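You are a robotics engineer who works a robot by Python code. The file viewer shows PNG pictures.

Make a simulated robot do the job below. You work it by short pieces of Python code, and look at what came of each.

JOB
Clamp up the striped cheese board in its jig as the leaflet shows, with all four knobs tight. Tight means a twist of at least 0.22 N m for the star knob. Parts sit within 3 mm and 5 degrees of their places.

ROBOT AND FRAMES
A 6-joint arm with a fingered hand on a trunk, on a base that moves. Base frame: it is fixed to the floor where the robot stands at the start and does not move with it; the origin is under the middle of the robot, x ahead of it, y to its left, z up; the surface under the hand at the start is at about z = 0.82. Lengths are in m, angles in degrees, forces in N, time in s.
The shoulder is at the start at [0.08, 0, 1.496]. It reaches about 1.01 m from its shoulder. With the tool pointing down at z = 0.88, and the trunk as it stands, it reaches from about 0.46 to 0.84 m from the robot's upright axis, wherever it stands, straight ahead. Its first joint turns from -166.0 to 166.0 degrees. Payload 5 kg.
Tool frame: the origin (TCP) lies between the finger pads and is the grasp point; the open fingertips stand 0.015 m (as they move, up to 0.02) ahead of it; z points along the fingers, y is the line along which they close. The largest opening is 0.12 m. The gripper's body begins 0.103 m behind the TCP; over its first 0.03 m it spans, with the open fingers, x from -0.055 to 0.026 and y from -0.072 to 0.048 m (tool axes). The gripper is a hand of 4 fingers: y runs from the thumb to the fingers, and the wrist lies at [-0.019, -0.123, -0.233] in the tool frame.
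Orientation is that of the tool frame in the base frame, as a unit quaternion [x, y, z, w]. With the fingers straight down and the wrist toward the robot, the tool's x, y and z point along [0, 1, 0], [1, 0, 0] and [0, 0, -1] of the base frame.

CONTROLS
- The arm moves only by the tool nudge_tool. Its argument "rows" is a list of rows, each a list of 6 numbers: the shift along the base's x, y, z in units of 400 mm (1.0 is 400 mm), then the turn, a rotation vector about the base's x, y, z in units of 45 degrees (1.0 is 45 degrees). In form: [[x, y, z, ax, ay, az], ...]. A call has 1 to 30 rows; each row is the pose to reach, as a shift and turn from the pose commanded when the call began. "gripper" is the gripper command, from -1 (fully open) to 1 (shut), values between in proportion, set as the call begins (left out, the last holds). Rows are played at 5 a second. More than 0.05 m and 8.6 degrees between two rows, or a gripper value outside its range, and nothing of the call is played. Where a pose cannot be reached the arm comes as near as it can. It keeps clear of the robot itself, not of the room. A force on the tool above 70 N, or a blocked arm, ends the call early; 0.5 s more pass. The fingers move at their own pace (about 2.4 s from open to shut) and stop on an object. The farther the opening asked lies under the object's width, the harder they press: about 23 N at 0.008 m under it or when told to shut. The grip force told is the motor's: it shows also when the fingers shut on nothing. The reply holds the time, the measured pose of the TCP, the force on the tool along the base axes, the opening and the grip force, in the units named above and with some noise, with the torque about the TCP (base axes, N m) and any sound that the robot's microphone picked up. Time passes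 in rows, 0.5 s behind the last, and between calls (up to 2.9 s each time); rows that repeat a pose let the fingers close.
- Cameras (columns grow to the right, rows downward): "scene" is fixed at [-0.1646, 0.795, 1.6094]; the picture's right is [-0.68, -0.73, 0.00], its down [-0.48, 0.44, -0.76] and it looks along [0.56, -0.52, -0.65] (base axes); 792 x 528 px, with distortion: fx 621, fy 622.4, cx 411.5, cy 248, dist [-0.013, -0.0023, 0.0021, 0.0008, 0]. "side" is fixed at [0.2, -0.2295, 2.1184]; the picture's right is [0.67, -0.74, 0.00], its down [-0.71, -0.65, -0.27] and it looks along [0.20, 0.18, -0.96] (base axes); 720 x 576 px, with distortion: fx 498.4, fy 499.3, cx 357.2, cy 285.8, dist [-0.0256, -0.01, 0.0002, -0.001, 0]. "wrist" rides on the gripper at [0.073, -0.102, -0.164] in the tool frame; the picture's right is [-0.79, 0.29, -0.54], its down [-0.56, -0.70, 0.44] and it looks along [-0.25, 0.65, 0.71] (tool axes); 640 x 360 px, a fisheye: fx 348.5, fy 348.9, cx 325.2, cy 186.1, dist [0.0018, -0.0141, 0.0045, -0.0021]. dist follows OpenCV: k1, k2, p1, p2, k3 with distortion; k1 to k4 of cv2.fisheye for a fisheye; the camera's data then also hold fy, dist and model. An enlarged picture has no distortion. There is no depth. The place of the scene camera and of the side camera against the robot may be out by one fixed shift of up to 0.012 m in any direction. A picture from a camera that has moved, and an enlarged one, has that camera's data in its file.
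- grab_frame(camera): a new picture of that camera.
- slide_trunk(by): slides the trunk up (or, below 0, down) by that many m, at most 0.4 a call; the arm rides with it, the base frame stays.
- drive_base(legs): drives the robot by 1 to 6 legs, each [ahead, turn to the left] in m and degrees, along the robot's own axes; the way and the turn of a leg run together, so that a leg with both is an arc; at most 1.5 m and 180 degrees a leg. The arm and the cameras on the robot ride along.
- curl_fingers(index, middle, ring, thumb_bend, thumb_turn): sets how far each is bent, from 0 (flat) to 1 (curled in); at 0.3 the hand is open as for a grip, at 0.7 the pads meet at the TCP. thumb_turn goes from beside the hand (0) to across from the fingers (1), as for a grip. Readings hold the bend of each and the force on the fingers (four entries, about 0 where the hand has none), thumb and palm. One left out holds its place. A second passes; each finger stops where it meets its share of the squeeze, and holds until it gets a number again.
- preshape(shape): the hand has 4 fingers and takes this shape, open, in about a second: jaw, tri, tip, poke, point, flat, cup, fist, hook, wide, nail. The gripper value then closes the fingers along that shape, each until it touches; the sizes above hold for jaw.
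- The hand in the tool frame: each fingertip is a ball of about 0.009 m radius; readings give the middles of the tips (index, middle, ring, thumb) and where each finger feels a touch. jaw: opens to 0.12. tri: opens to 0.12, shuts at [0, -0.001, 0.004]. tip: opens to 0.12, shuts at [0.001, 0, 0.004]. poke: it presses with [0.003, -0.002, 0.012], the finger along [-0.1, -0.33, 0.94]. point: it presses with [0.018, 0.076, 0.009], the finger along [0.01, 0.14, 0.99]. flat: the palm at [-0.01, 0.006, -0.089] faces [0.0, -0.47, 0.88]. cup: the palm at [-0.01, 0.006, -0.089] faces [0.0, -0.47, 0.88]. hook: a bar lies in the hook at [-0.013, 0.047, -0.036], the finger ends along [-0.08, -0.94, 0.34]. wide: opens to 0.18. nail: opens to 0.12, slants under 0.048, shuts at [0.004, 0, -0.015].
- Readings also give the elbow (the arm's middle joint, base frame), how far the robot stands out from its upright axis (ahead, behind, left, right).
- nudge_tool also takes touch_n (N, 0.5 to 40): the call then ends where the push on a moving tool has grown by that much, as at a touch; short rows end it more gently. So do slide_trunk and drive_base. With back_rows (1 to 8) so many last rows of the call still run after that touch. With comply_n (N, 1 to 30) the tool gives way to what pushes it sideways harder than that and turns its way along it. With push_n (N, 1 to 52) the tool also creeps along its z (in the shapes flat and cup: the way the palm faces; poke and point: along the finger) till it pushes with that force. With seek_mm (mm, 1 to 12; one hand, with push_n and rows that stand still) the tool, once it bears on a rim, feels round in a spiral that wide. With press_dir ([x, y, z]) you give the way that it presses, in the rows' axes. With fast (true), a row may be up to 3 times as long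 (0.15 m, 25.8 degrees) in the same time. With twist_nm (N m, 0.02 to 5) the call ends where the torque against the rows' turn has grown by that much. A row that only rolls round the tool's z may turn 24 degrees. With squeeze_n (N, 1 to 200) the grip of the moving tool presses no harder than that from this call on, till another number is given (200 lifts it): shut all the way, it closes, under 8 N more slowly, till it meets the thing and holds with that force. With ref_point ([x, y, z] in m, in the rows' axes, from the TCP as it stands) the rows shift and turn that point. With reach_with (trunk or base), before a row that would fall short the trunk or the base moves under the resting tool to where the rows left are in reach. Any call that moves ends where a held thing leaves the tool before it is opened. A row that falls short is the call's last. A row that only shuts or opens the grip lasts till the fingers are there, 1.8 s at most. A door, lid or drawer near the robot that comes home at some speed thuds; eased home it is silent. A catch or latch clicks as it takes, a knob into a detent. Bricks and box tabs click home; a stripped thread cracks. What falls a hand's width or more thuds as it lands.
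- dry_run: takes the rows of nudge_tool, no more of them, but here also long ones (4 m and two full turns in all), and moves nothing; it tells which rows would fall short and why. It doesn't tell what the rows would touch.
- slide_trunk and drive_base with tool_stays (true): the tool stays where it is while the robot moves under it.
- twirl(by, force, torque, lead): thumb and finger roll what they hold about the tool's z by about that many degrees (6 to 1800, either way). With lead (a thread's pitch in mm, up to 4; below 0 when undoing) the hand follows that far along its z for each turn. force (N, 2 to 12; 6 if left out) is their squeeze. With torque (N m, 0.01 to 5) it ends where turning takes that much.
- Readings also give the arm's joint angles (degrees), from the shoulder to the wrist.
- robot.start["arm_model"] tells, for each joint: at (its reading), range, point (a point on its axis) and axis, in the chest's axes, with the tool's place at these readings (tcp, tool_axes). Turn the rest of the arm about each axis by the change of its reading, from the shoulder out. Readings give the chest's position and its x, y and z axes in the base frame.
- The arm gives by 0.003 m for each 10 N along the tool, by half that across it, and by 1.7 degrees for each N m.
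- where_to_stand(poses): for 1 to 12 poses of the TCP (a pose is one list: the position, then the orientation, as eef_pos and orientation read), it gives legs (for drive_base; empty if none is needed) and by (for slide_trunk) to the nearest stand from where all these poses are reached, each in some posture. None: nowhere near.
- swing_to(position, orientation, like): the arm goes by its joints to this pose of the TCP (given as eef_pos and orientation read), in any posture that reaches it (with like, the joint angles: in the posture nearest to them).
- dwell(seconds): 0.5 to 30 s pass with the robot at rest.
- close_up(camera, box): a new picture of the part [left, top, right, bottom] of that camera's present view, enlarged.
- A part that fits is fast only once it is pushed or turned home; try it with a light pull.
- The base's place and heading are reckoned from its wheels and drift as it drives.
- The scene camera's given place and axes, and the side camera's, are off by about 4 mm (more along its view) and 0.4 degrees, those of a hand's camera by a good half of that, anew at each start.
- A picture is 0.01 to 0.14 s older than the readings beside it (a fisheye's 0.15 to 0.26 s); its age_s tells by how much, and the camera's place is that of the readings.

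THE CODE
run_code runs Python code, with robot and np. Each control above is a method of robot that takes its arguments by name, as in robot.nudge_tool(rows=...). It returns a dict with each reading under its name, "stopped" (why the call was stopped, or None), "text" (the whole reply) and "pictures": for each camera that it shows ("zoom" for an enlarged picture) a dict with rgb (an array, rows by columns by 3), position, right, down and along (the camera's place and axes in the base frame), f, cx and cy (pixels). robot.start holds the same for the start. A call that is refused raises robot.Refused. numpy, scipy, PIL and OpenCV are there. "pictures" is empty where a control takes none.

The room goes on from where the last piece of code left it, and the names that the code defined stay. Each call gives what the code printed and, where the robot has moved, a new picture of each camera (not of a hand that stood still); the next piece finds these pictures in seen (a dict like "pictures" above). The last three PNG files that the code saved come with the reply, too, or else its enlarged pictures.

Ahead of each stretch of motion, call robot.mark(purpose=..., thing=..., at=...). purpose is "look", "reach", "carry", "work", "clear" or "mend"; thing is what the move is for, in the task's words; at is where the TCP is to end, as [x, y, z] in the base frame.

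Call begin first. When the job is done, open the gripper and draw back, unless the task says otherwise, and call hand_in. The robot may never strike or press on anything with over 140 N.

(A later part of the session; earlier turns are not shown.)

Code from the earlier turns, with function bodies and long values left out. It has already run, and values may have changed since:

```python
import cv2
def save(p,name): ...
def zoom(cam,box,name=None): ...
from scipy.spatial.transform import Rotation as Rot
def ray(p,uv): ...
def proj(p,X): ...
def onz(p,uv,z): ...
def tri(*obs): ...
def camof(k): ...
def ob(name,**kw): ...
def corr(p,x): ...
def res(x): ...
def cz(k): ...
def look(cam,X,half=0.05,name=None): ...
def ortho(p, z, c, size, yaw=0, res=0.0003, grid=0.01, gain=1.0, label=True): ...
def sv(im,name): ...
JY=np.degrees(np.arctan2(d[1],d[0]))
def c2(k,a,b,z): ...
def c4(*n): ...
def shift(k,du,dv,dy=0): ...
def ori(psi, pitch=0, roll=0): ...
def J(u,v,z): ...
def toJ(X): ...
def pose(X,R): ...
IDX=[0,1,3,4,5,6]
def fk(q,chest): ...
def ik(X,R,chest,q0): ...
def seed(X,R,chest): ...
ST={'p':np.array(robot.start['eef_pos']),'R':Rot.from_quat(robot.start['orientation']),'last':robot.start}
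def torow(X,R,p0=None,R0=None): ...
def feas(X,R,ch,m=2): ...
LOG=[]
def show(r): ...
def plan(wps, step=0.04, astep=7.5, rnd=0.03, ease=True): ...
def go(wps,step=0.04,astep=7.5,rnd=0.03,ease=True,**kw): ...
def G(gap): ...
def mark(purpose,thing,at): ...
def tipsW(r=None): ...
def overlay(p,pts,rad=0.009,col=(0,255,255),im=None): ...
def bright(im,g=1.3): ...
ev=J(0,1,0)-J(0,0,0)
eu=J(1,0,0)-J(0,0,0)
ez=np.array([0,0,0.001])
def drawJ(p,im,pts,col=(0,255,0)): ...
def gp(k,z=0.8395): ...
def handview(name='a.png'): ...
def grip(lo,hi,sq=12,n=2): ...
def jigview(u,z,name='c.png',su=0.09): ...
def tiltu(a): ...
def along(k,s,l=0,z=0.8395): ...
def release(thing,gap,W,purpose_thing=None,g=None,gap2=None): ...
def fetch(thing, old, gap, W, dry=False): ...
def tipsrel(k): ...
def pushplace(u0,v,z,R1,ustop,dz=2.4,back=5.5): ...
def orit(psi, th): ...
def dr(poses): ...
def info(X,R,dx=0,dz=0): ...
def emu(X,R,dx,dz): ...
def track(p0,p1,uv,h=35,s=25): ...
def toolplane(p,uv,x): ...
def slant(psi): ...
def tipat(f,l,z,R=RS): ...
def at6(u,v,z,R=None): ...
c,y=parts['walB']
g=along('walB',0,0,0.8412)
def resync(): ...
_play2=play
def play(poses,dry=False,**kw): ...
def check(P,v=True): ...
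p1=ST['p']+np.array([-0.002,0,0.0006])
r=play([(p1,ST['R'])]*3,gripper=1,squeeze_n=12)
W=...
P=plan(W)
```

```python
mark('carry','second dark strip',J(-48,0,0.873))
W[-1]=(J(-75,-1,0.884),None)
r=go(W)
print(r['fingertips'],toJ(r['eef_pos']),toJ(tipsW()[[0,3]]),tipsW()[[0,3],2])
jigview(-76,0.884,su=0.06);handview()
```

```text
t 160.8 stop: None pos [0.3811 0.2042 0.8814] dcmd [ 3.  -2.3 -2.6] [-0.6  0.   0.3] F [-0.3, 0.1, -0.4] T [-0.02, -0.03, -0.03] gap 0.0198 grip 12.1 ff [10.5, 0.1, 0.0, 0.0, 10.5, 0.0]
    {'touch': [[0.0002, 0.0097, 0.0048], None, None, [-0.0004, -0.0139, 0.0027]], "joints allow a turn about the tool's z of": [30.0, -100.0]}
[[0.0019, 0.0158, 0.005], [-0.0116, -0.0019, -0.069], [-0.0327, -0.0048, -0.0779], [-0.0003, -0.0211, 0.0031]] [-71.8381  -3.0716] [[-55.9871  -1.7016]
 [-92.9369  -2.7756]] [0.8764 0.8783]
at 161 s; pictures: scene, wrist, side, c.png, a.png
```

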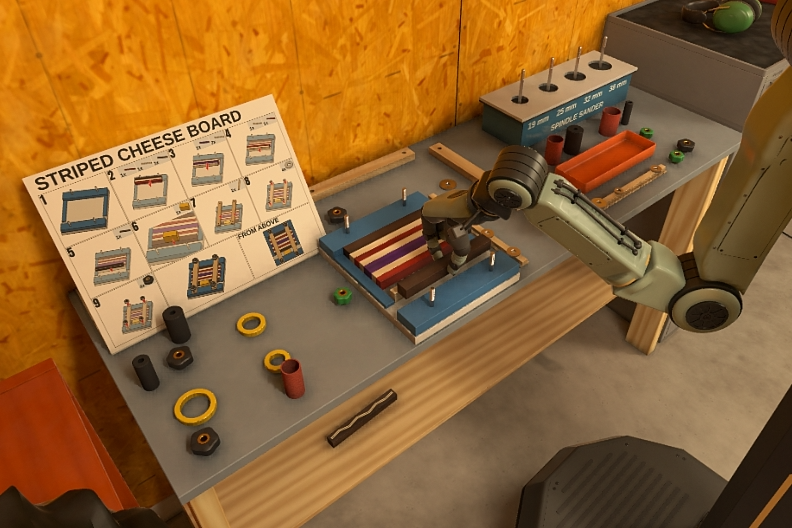

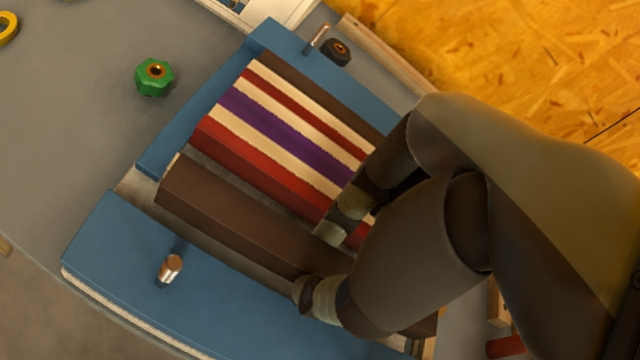

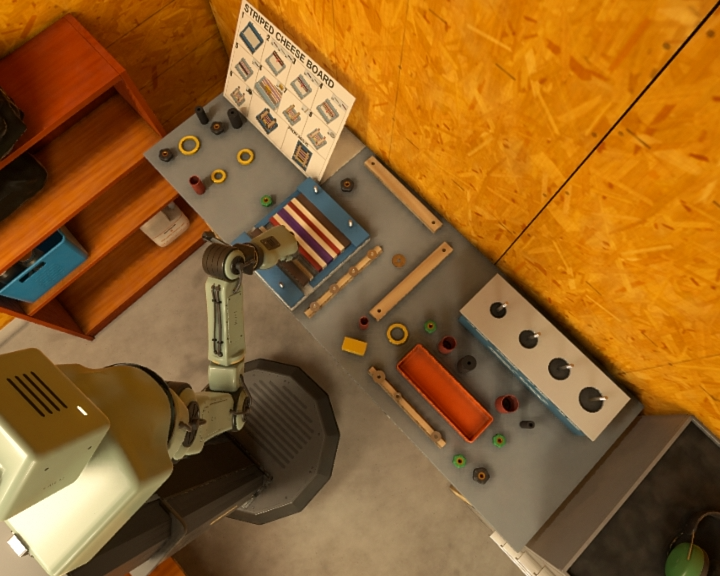

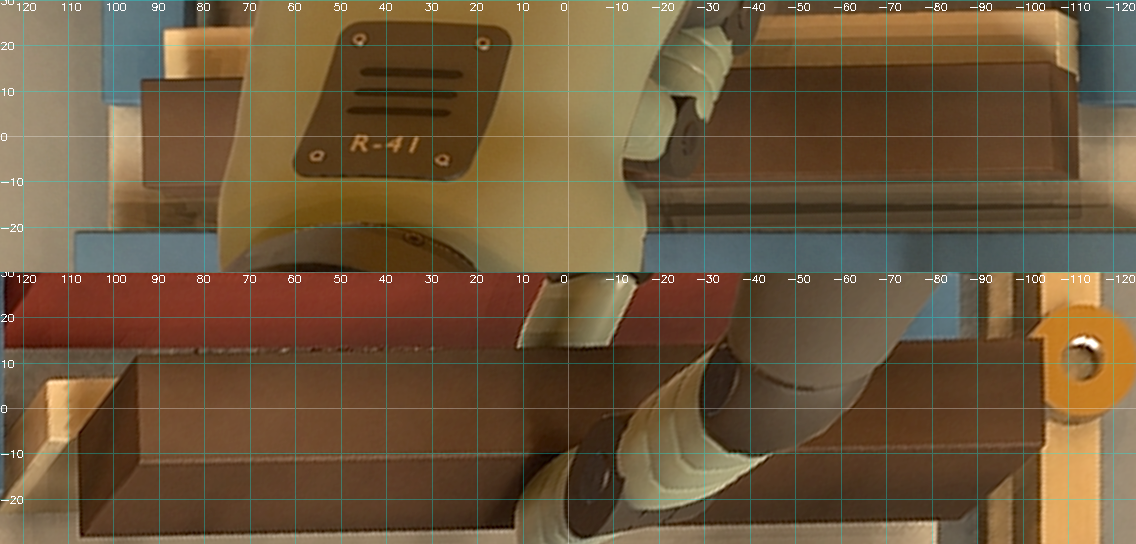

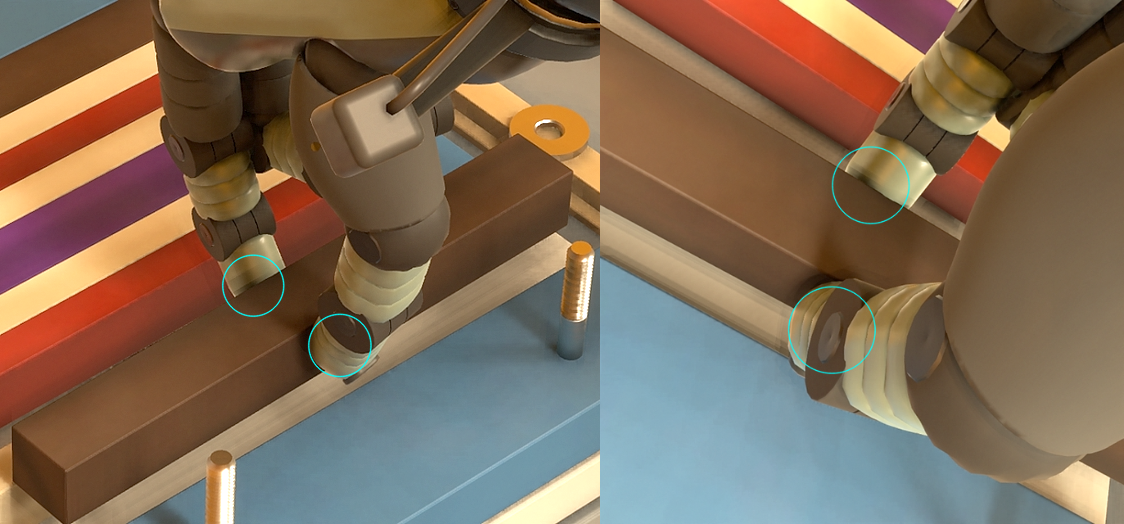

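```python
R1=ST['R']
r=play([(J(-77.5,1,0.883),R1),(J(-78.5,3.3,0.881),R1),(J(-78.5,3.3,0.878),R1),(J(-78.5,3.3,0.8755),R1)])
print(toJ(r['eef_pos']),tipsW()[[0,3],2])
jigview(-76,0.876,su=0.06);handview()
```

```text
t 161.7 stop: None pos [0.3782 0.2084 0.8761] dcmd [ 3.3 -2.6  0.6] [-0.5  0.   0.3] F [0.8, -0.7, 0.0] T [0.02, 0.03, 0.0] gap 0.0198 grip 12.3 ff [10.8, 0.0, 0.0, 0.0, 10.5, 0.0]
    {'touch': [[0.0009, 0.0098, 0.0047], None, None, [-0.0008, -0.0138, 0.0031]], "joints allow a turn about the tool's z of": [30.0, -100.0]}
[-75.0326   0.9089] [0.8711 0.873 ]
at 162 s; pictures: scene, wrist, side, c.png, a.png
```

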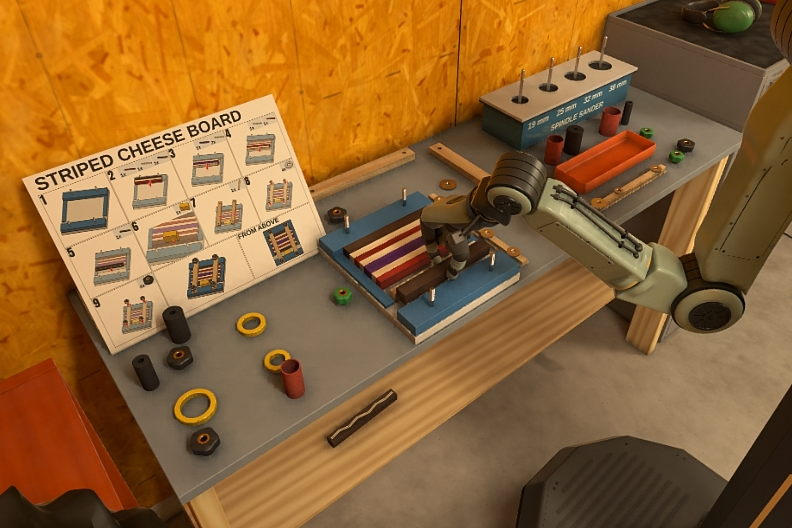

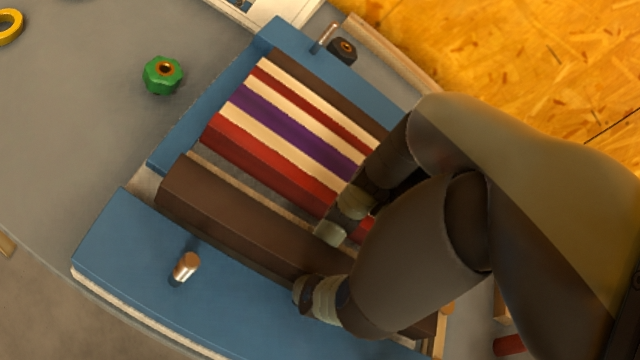

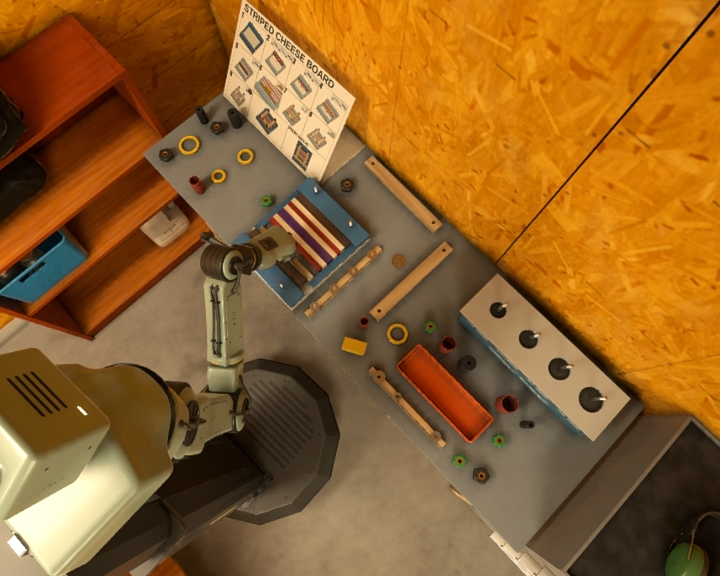

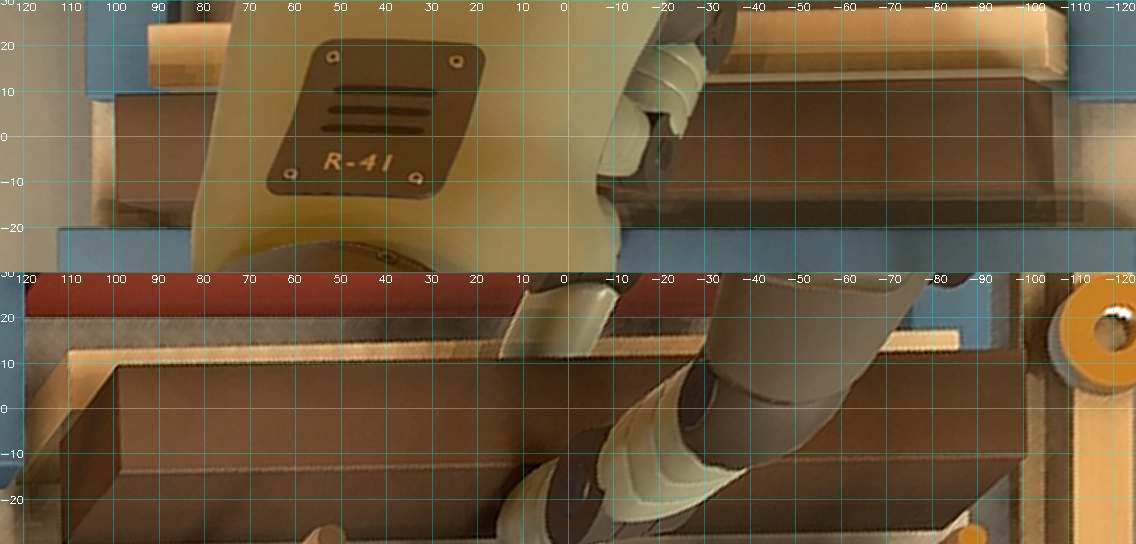

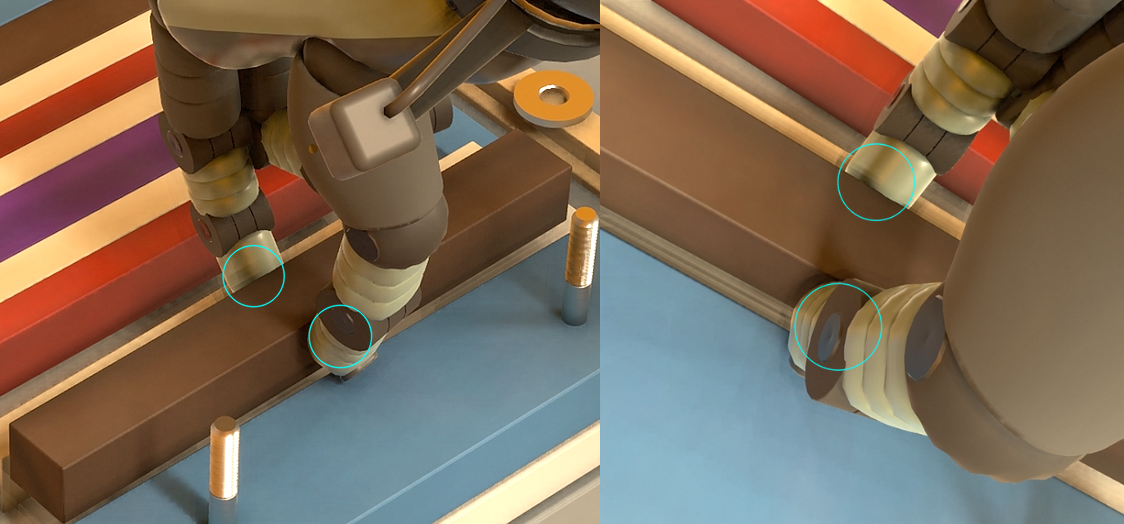

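```python
R2=ori(JY-3);v=3.9;z=0.873
P=[(J(-78.5,v,0.8735),R1),(J(-77.5,v,z),R1),(J(-74,v,z),R1)]+[(J(u,v,z),R2) for u in(-70,-66,-62,-58.5,-56,-54,-52.5,-51,-49.5,-48,-46.5,-45)]
r=play(P,touch_n=2.5)
print(toJ(r['eef_pos']),tipsW()[[0,3],2])
jigview(-45,0.874,su=0.07);handview()
```

```text
t 162.6 stop: stopped in row 2: the force on the tool changed by as much as was asked; the commanded pose now lies on the row's line, as far along as the tool got pos [0.378  0.2085 0.8762] dcmd [0. 0. 0.] [-0.4 -0.1  1.1] F [-1.1, 0.5, 2.5] T [0.0, -0.07, -0.01] gap 0.0179 grip 11.5 ff [14.5, 0.1, 0.1, 0.0, 11.1, 0.0]
    {'touch': [[0.002, 0.0125, 0.0068], None, None, [0.0018, -0.0135, 0.0029]], "joints allow a turn about the tool's z of": [30.0, -100.0], 'stopped in row 2': "the force on the tool changed by as much as was asked; the commanded pose now lies on the row's line, as far along as the tool got"}
[-75.2393   0.9943] [0.8708 0.8732]
at 163 s; pictures: scene, wrist, side, c.png, a.png
```

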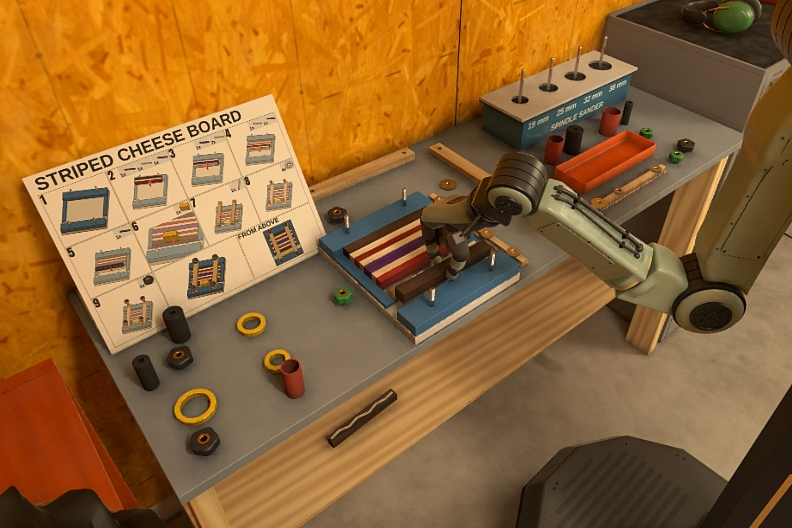

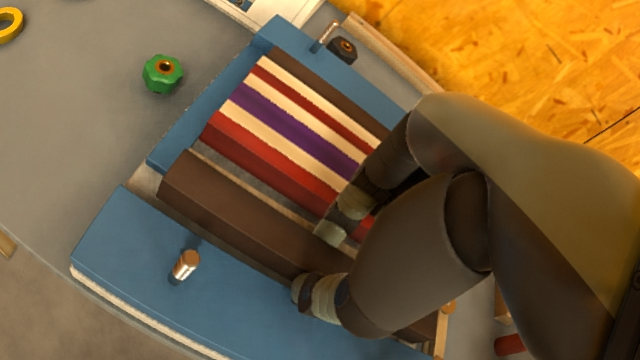

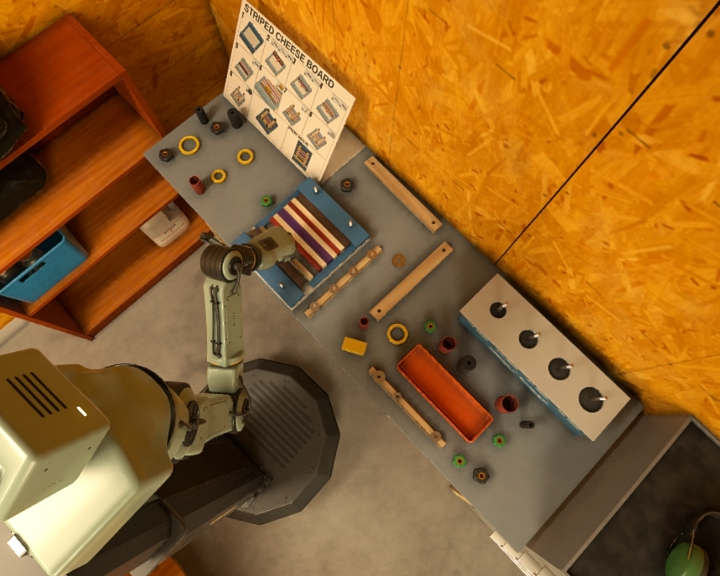

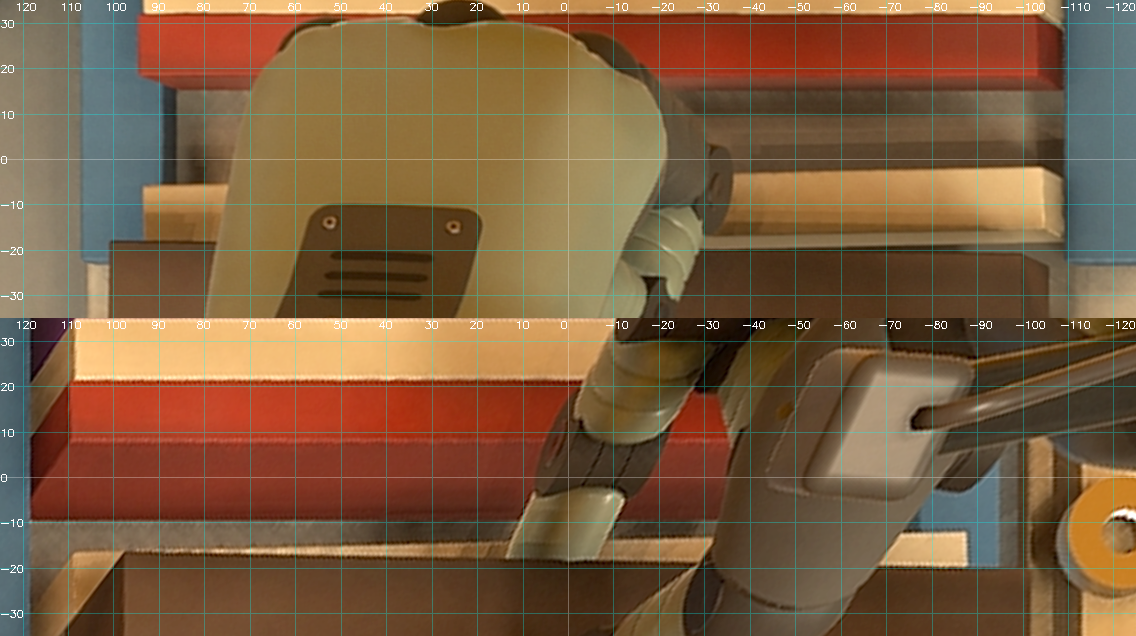

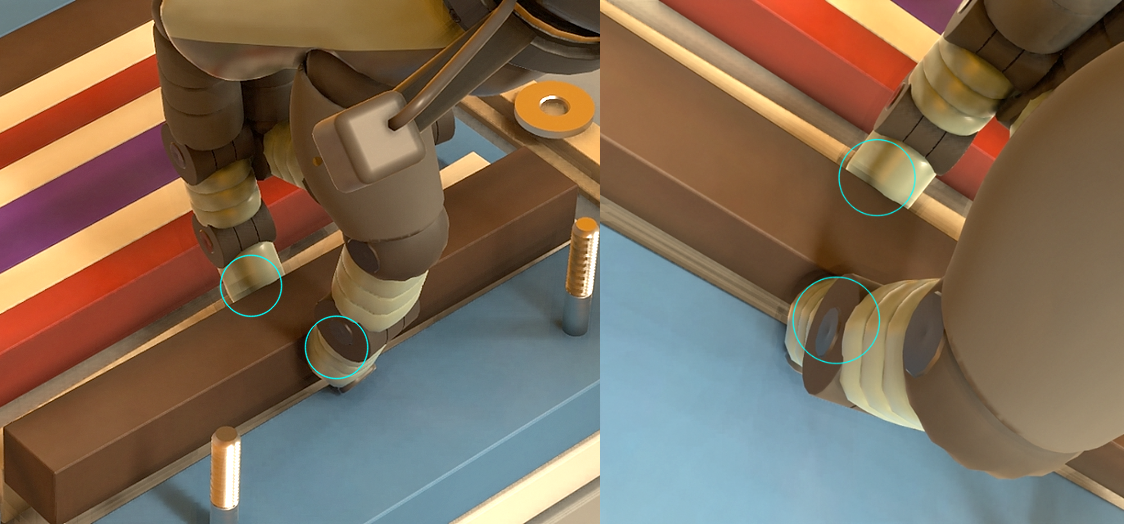

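```python
p0=ST['p'].copy();R0=ST['R']
P=[(p0+eu*d+ez*0.5+ev*0.3,R0) for d in(1.5,4,8,12,16,19.5,22,24,25.5,27,28.5,30,31.5)]
r=play(P,touch_n=4)
print(toJ(r['eef_pos']),tipsW()[[0,3],2])
jigview(-45,0.876,su=0.07);handview()
```

```text
t 164.3 stop: stopped in row 6: the force on the tool changed by as much as was asked; the commanded pose now lies on the row's line, as far along as the tool got pos [0.3891 0.2075 0.8765] dcmd [0. 0. 0.] [-0.4 -0.5  1.3] F [0.0, 0.4, 4.3] T [0.03, -0.09, 0.02] gap 0.0176 grip 12.2 ff [15.4, 0.0, 0.0, 0.0, 11.4, 0.0]
    {'touch': [[0.0016, 0.0127, 0.008], None, None, [0.001, -0.0129, 0.0047]], "joints allow a turn about the tool's z of": [30.0, -100.0], 'stopped in row 6': "the force on the tool changed by as much as was asked; the commanded pose now lies on the row's line, as far along as the tool got"}
[-64.0961   0.7952] [0.8712 0.8733]
at 164 s; pictures: scene, wrist, side, c.png, a.png
```

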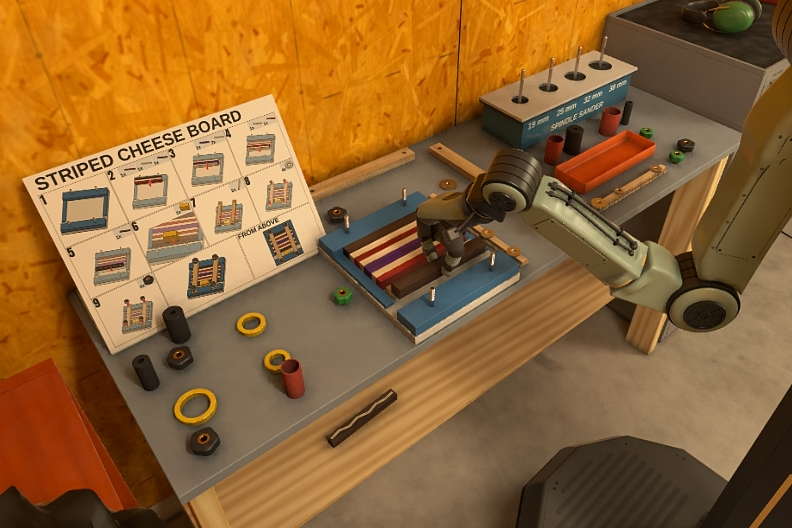

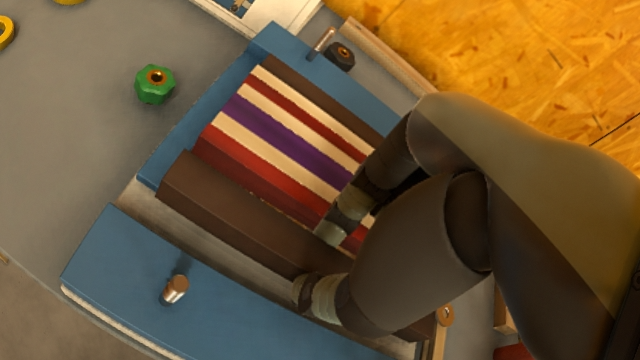

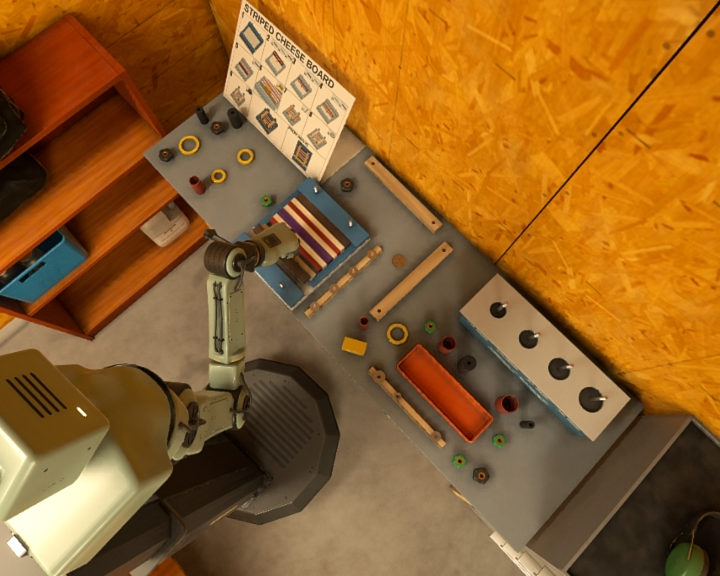

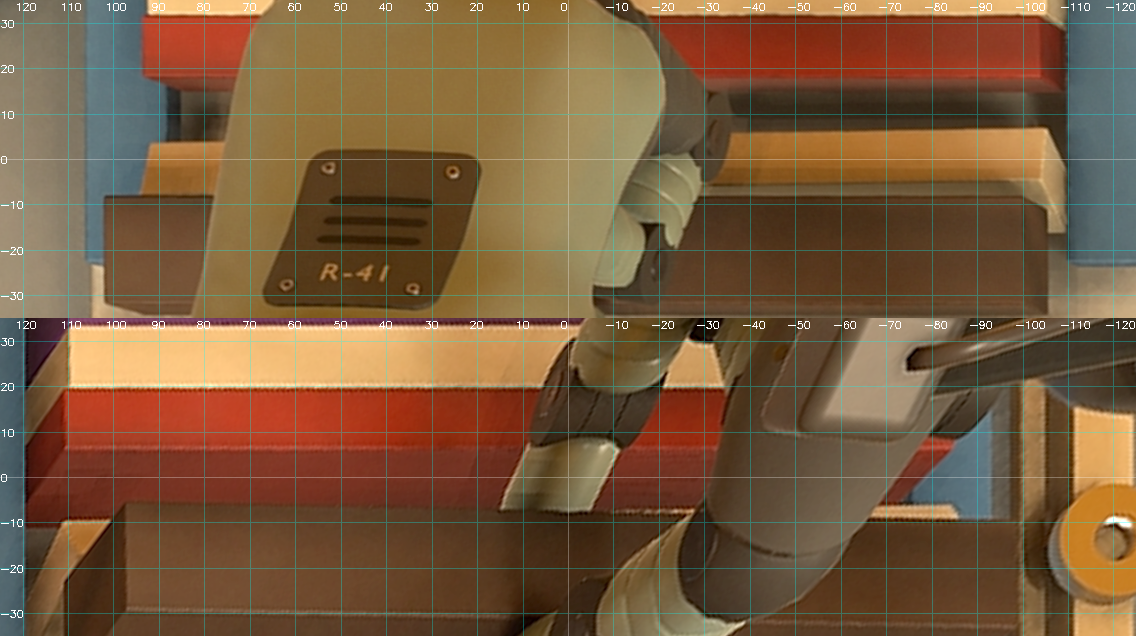

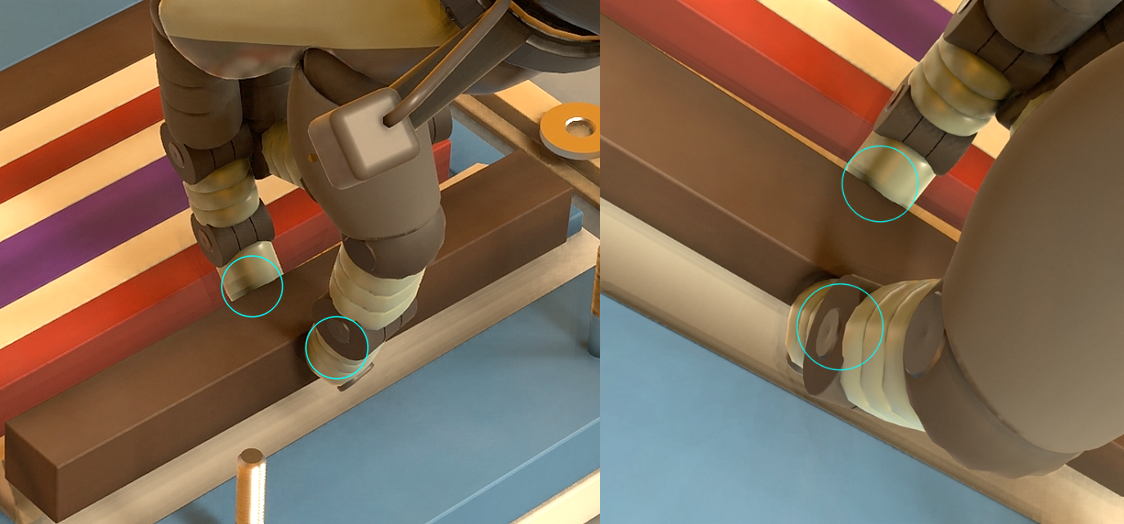

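```python
mark('mend','fourth light strip',J(-76,1,0.877))
p0=ST['p'].copy();R0=ST['R']
r=play([(p0-eu*d+ez*h,R0) for d,h in((1.5,0.3),(3.5,0.6),(5.5,0.9),(7.5,1),(9.5,1),(11.5,1))])
print(toJ(r['eef_pos']),tipsW()[[0,3],2])
jigview(-65,0.877,su=0.08);handview()
```

```text
t 165.7 stop: None pos [0.3783 0.2096 0.877 ] dcmd [ 0.7  1.3 -0.5] [-0.2 -0.1  1.1] F [0.8, 0.6, 2.8] T [0.02, -0.08, -0.02] gap 0.0178 grip 11.8 ff [14.9, 0.1, 0.0, 0.0, 11.5, 0.0]
    {'touch': [[0.0022, 0.0129, 0.0079], None, None, [0.0004, -0.0128, 0.0026]], "joints allow a turn about the tool's z of": [30.0, -100.0]}
[-75.0192   2.113 ] [0.8722 0.8741]
at 166 s; pictures: scene, wrist, side, c.png, a.png
```

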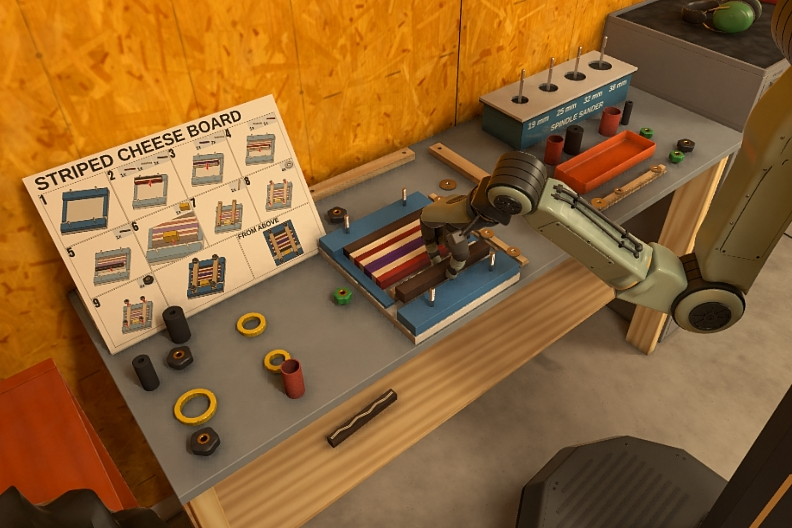

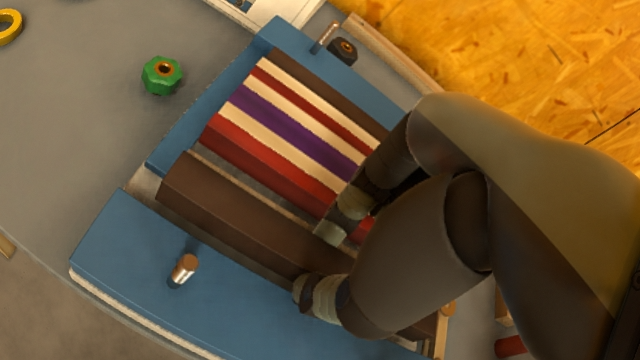

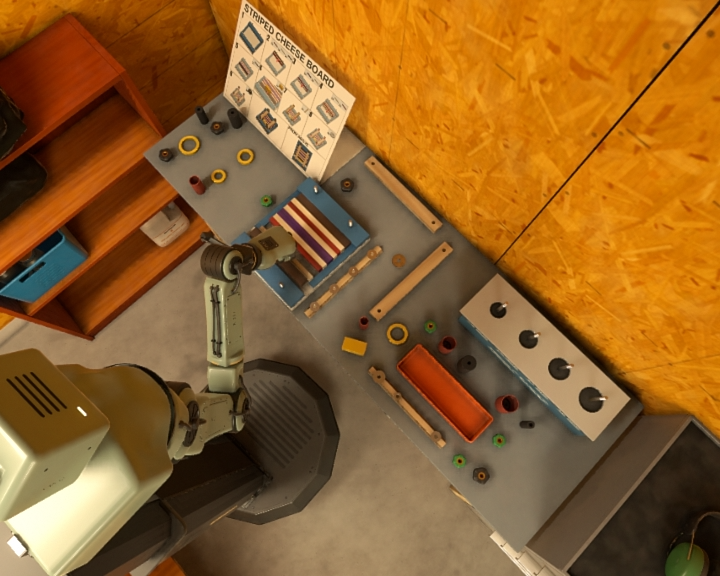

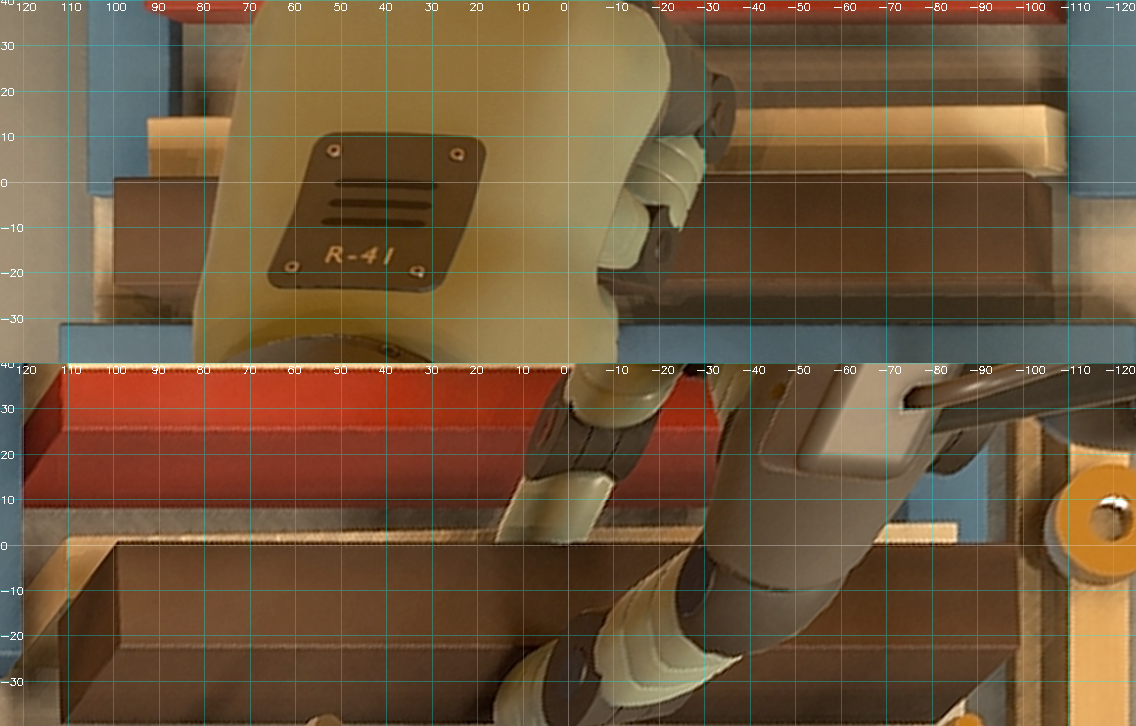

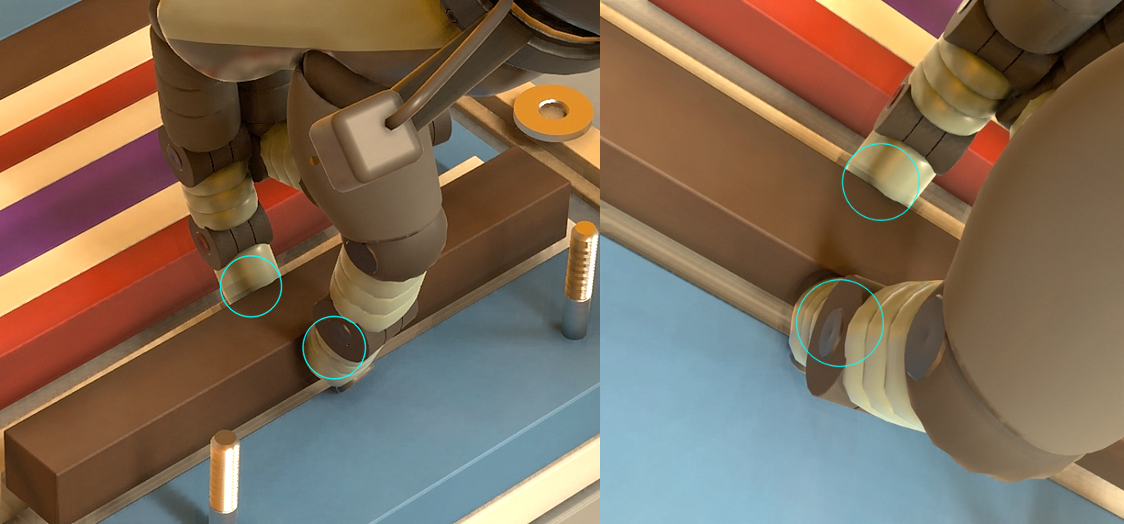

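```python
print(ST['p'], toJ(ST['p']))
print(ST['last'].keys())
print(ST['last']['text'])
```

```text
[0.3776 0.2083 0.8775] [-75.5961   0.7952]
dict_keys(['stopped', 'text', 'time', 'eef_pos', 'orientation', 'contact_force', 'wrist_torque', 'finger_gap', 'grasp_force', 'shape', 'bend', 'finger forces', 'fingertips', 'touch', 'joint angles', 'elbow', "joints allow a turn about the tool's z of", 'trunk travel left (down, up)', 'robot x, y, heading', 'stands out', 'chest position', 'chest axes', 'pictures'])
time: 165.7
eef_pos: [0.3783, 0.2096, 0.877]
orientation: [0.743, 0.669, -0.001, 0.002]
contact_force: [0.8, 0.6, 2.8]
wrist_torque: [0.02, -0.08, -0.02]
finger_gap: 0.0178
grasp_force: 11.8
shape: tip
bend: [0.63, 1.0, 1.0, 0.63, 1.0]
finger forces: [14.9, 0.1, 0.0, 0.0, 11.5, 0.0]
fingertips: [[0.0011, 0.0167, 0.0048], [-0.0116, -0.0019, -0.069], [-0.0327, -0.0048, -0.0779], [-0.0002, -0.0199, 0.0029]]
touch: [[0.0022, 0.0129, 0.0079], -, -, [0.0004, -0.0128, 0.0026]]
joint angles: [-38.7, -1.5, 0.0, 127.6, -25.4, -97.2, 34.6]
elbow: [0.022, 0.0186, 0.9408]
joints allow a turn about the tool's z of: [30.0, -100.0]
trunk travel left (down, up): [-0.628, 0.212]
robot x, y, heading: [-0.0775, -0.0008, -0.2]
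stands out: [0.51, 0.296, 0.338, 0.338]
chest position: [-0.0798, 0.0004, 1.3493]
chest axes: [[1.0, -0.0005, 0.0003], [0.0005, 1.0, 0.0001], [-0.0003, -0.0001, 1.0]]
at 166 s; pictures: none, as the robot has not moved
```

```python
a=look('scene',J(-65,0,0.86),0.11); sv(bright(a['rgb']),'a.png')
b=look('side',J(-65,0,0.86),0.13); sv(bright(b['rgb']),'b.png')
w=robot.grab_frame(camera='wrist')['pictures']['wrist']; sv(cv2.resize(bright(w['rgb']),(1280,720)),'c.png')
print(toJ(tipsW()),tipsW()[:,2])
```

```text
[[-58.285    2.6457]
 [-77.4012  -9.1277]
 [-81.0036 -30.0838]
 [-94.9107   2.5521]] [0.8722 0.946  0.955  0.8741]
at 166 s; pictures: a.png, b.png, c.png
```

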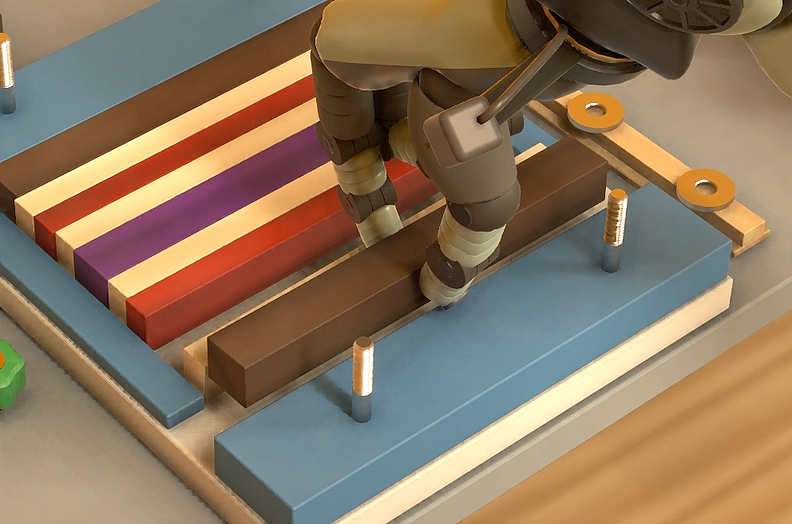

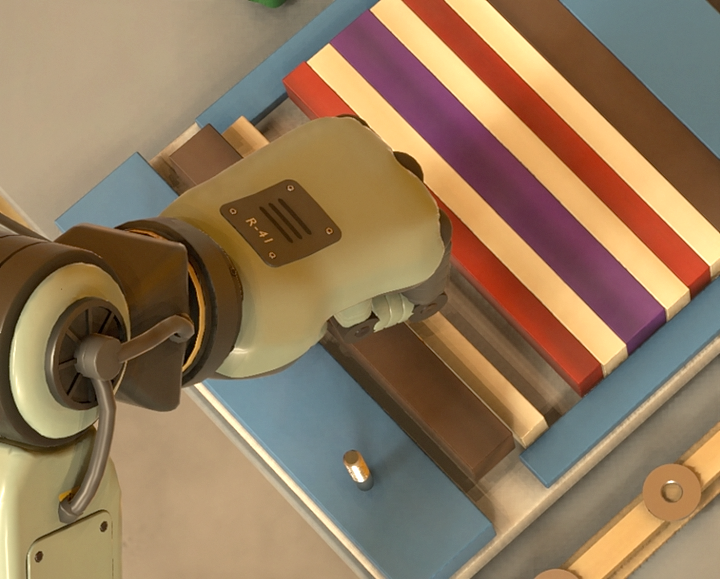

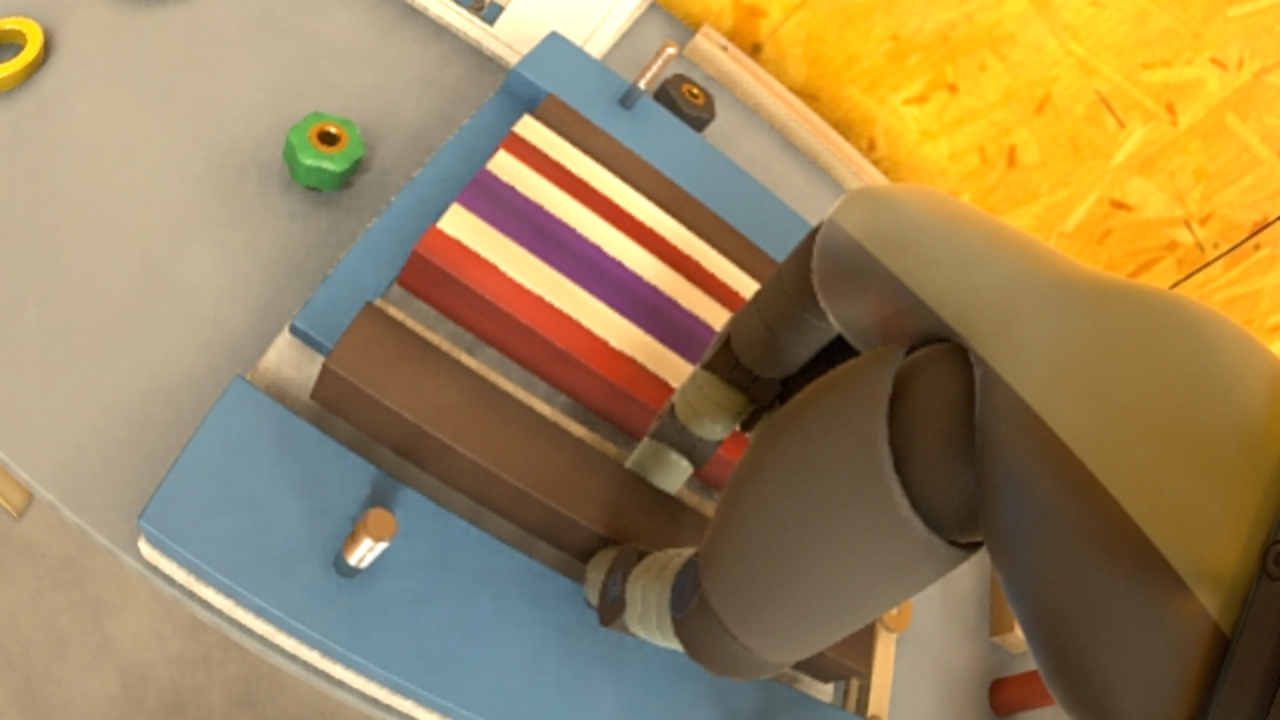

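```python
T=tipsW()
a=look('scene',(T[0]+T[3])/2+[0,0,0.005],0.035); ia=overlay(a,T[[0,3]],im=bright(a['rgb'])); sv(ia,'a.png')
b=zoom('wrist',[270,200,390,350]); ib=overlay(b,T[[0,3]],im=bright(b['rgb'])); sv(ib,'b.png')
print(a['rgb'].shape,b['rgb'].shape)
# past readings of tips for the shape tip
for r in LOG:
    if r.get('shape')=='tip': print(r['time'],r['finger_gap'],r['bend'],(np.array(r['fingertips'])[[0,3]]*1000).round(1).tolist())
```

```text
(524, 792, 3) (640, 640, 3)
19.9 0.1073 [0.31, 0.91, 0.95, 0.34, 0.98] [[0.7, 67.8, 2.8], [-0.1, -69.2, 2.4]]
25.7 0.0246 [0.6, 0.93, 0.95, 0.61, 1.0] [[1.3, 21.5, 5.0], [0.3, -23.6, 4.8]]
27.4 0.0087 [0.67, 0.99, 1.0, 0.67, 1.0] [[2.2, 12.4, 5.2], [0.3, -14.8, 3.4]]
31.3 0.0075 [0.66, 1.0, 1.0, 0.67, 1.0] [[2.9, 13.5, 5.6], [1.1, -15.2, 3.9]]
32.0 0.0075 [0.66, 1.0, 1.0, 0.67, 1.0] [[2.9, 13.5, 5.6], [1.1, -15.2, 3.9]]
36.2 0.0073 [0.67, 1.0, 1.0, 0.67, 1.0] [[3.5, 12.1, 4.6], [1.6, -15.4, 4.9]]
37.0 0.0078 [0.67, 1.0, 1.0, 0.67, 1.0] [[3.5, 12.1, 4.6], [1.6, -15.4, 4.9]]
38.9 0.0193 [0.62, 0.95, 0.97, 0.64, 1.0] [[1.4, 19.1, 4.9], [0.9, -19.3, 4.9]]
42.2 0.0212 [0.62, 0.93, 0.95, 0.63, 1.0] [[1.6, 20.0, 4.8], [-0.2, -22.4, 3.2]]
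43.1 0.0212 [0.62, 0.93, 0.95, 0.63, 1.0] [[1.6, 20.0, 4.8], [-0.2, -22.4, 3.2]]
44.6 0.0071 [0.66, 0.98, 0.99, 0.68, 1.0] [[3.5, 13.2, 5.1], [0.2, -12.7, 3.8]]
45.9 0.0071 [0.66, 1.0, 1.0, 0.68, 1.0] [[3.5, 13.2, 5.1], [0.3, -13.8, 4.3]]
49.5 0.0069 [0.66, 1.0, 1.0, 0.68, 1.0] [[3.5, 13.2, 5.1], [0.8, -14.1, 4.2]]
53.2 0.0076 [0.66, 1.0, 1.0, 0.68, 1.0] [[3.5, 13.2, 5.1], [1.8, -14.3, 3.4]]
58.5 0.0201 [0.61, 0.93, 0.95, 0.63, 1.0] [[0.6, 19.6, 4.8], [-0.2, -21.2, 4.1]]
59.5 0.0079 [0.67, 0.95, 0.97, 0.67, 1.0] [[2.9, 11.7, 4.9], [0.2, -16.4, 4.6]]
63.4 0.0082 [0.67, 1.0, 1.0, 0.66, 1.0] [[1.3, 12.2, 5.3], [0.1, -15.2, 2.7]]
65.4 0.0082 [0.67, 1.0, 1.0, 0.67, 1.0] [[1.3, 12.2, 5.3], [0.1, -15.2, 2.7]]
66.3 0.008 [0.67, 1.0, 1.0, 0.67, 1.0] [[1.3, 12.2, 5.3], [0.1, -15.2, 2.7]]
70.2 0.0079 [0.67, 1.0, 1.0, 0.67, 1.0] [[1.3, 12.2, 5.3], [0.1, -15.2, 2.7]]
71.4 0.0191 [0.63, 0.98, 0.99, 0.63, 1.0] [[1.6, 18.6, 5.6], [-0.2, -20.4, 3.9]]
74.9 0.0307 [0.58, 0.93, 0.95, 0.59, 1.0] [[0.3, 24.7, 4.7], [0.5, -26.8, 3.9]]
75.9 0.0208 [0.64, 0.94, 0.97, 0.62, 1.0] [[1.4, 17.6, 5.2], [-0.1, -20.8, 3.2]]
79.8 0.0192 [0.63, 1.0, 1.0, 0.63, 1.0] [[0.4, 16.6, 5.4], [-0.1, -20.5, 3.6]]
83.6 0.0194 [0.64, 1.0, 1.0, 0.62, 1.0] [[2.4, 16.8, 5.7], [0.3, -21.0, 2.3]]
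86.1 0.0302 [0.6, 0.93, 0.95, 0.59, 1.0] [[1.4, 22.6, 5.0], [0.4, -25.2, 3.4]]
88.5 0.0302 [0.6, 0.93, 0.95, 0.59, 1.0] [[1.4, 22.6, 5.0], [0.4, -25.2, 3.4]]
91.2 0.0302 [0.6, 0.93, 0.95, 0.59, 1.0] [[1.4, 22.6, 5.0], [0.4, -25.2, 3.4]]
121.3 0.0251 [0.61, 0.93, 0.95, 0.62, 1.0] [[1.0, 20.8, 5.3], [0.4, -22.8, 3.8]]
122.3 0.0072 [0.65, 0.93, 0.95, 0.67, 1.0] [[1.8, 13.9, 6.5], [0.4, -15.5, 4.0]]
127.8 0.009 [0.66, 1.0, 1.0, 0.67, 1.0] [[2.3, 13.7, 4.5], [0.2, -13.8, 3.2]]
131.3 0.0091 [0.66, 1.0, 1.0, 0.67, 1.0] [[1.9, 13.1, 4.4], [1.3, -14.0, 3.3]]
133.4 0.0187 [0.62, 0.97, 0.97, 0.64, 1.0] [[1.4, 18.3, 5.4], [0.1, -19.4, 4.5]]
139.2 0.0255 [0.61, 0.93, 0.95, 0.62, 1.0] [[0.5, 21.6, 5.2], [0.4, -23.6, 3.2]]
140.3 0.0074 [0.65, 0.93, 0.95, 0.67, 1.0] [[1.7, 12.8, 6.4], [-0.4, -15.3, 4.3]]
146.1 0.008 [0.66, 1.0, 1.0, 0.67, 1.0] [[2.0, 13.4, 4.8], [0.5, -15.3, 3.3]]
149.9 0.0075 [0.67, 1.0, 1.0, 0.67, 1.0] [[2.3, 12.5, 4.7], [0.0, -15.3, 3.4]]
151.2 0.0193 [0.63, 0.98, 0.99, 0.64, 1.0] [[1.1, 19.4, 4.6], [0.3, -20.5, 3.2]]
154.1 0.0306 [0.58, 0.93, 0.95, 0.59, 1.0] [[1.5, 25.5, 5.3], [0.6, -27.1, 2.8]]
155.7 0.0309 [0.58, 0.93, 0.95, 0.59, 1.0] [[1.5, 25.5, 5.3], [0.6, -27.1, 2.8]]
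156.7 0.02 [0.64, 0.94, 0.97, 0.62, 1.0] [[1.8, 16.1, 5.2], [-0.3, -21.1, 3.1]]
160.8 0.0198 [0.64, 1.0, 1.0, 0.63, 1.0] [[1.9, 15.8, 5.0], [-0.3, -21.1, 3.1]]
161.7 0.0198 [0.64, 1.0, 1.0, 0.63, 1.0] [[1.9, 15.8, 5.0], [-0.3, -21.1, 3.1]]
162.6 0.0179 [0.64, 1.0, 1.0, 0.63, 1.0] [[2.3, 17.2, 5.4], [0.9, -20.3, 3.0]]
164.3 0.0176 [0.64, 1.0, 1.0, 0.63, 1.0] [[2.3, 17.2, 5.4], [0.9, -20.3, 3.0]]
165.7 0.0178 [0.63, 1.0, 1.0, 0.63, 1.0] [[1.1, 16.7, 4.8], [-0.2, -19.9, 2.9]]
at 166 s; pictures: a.png, b.png
```

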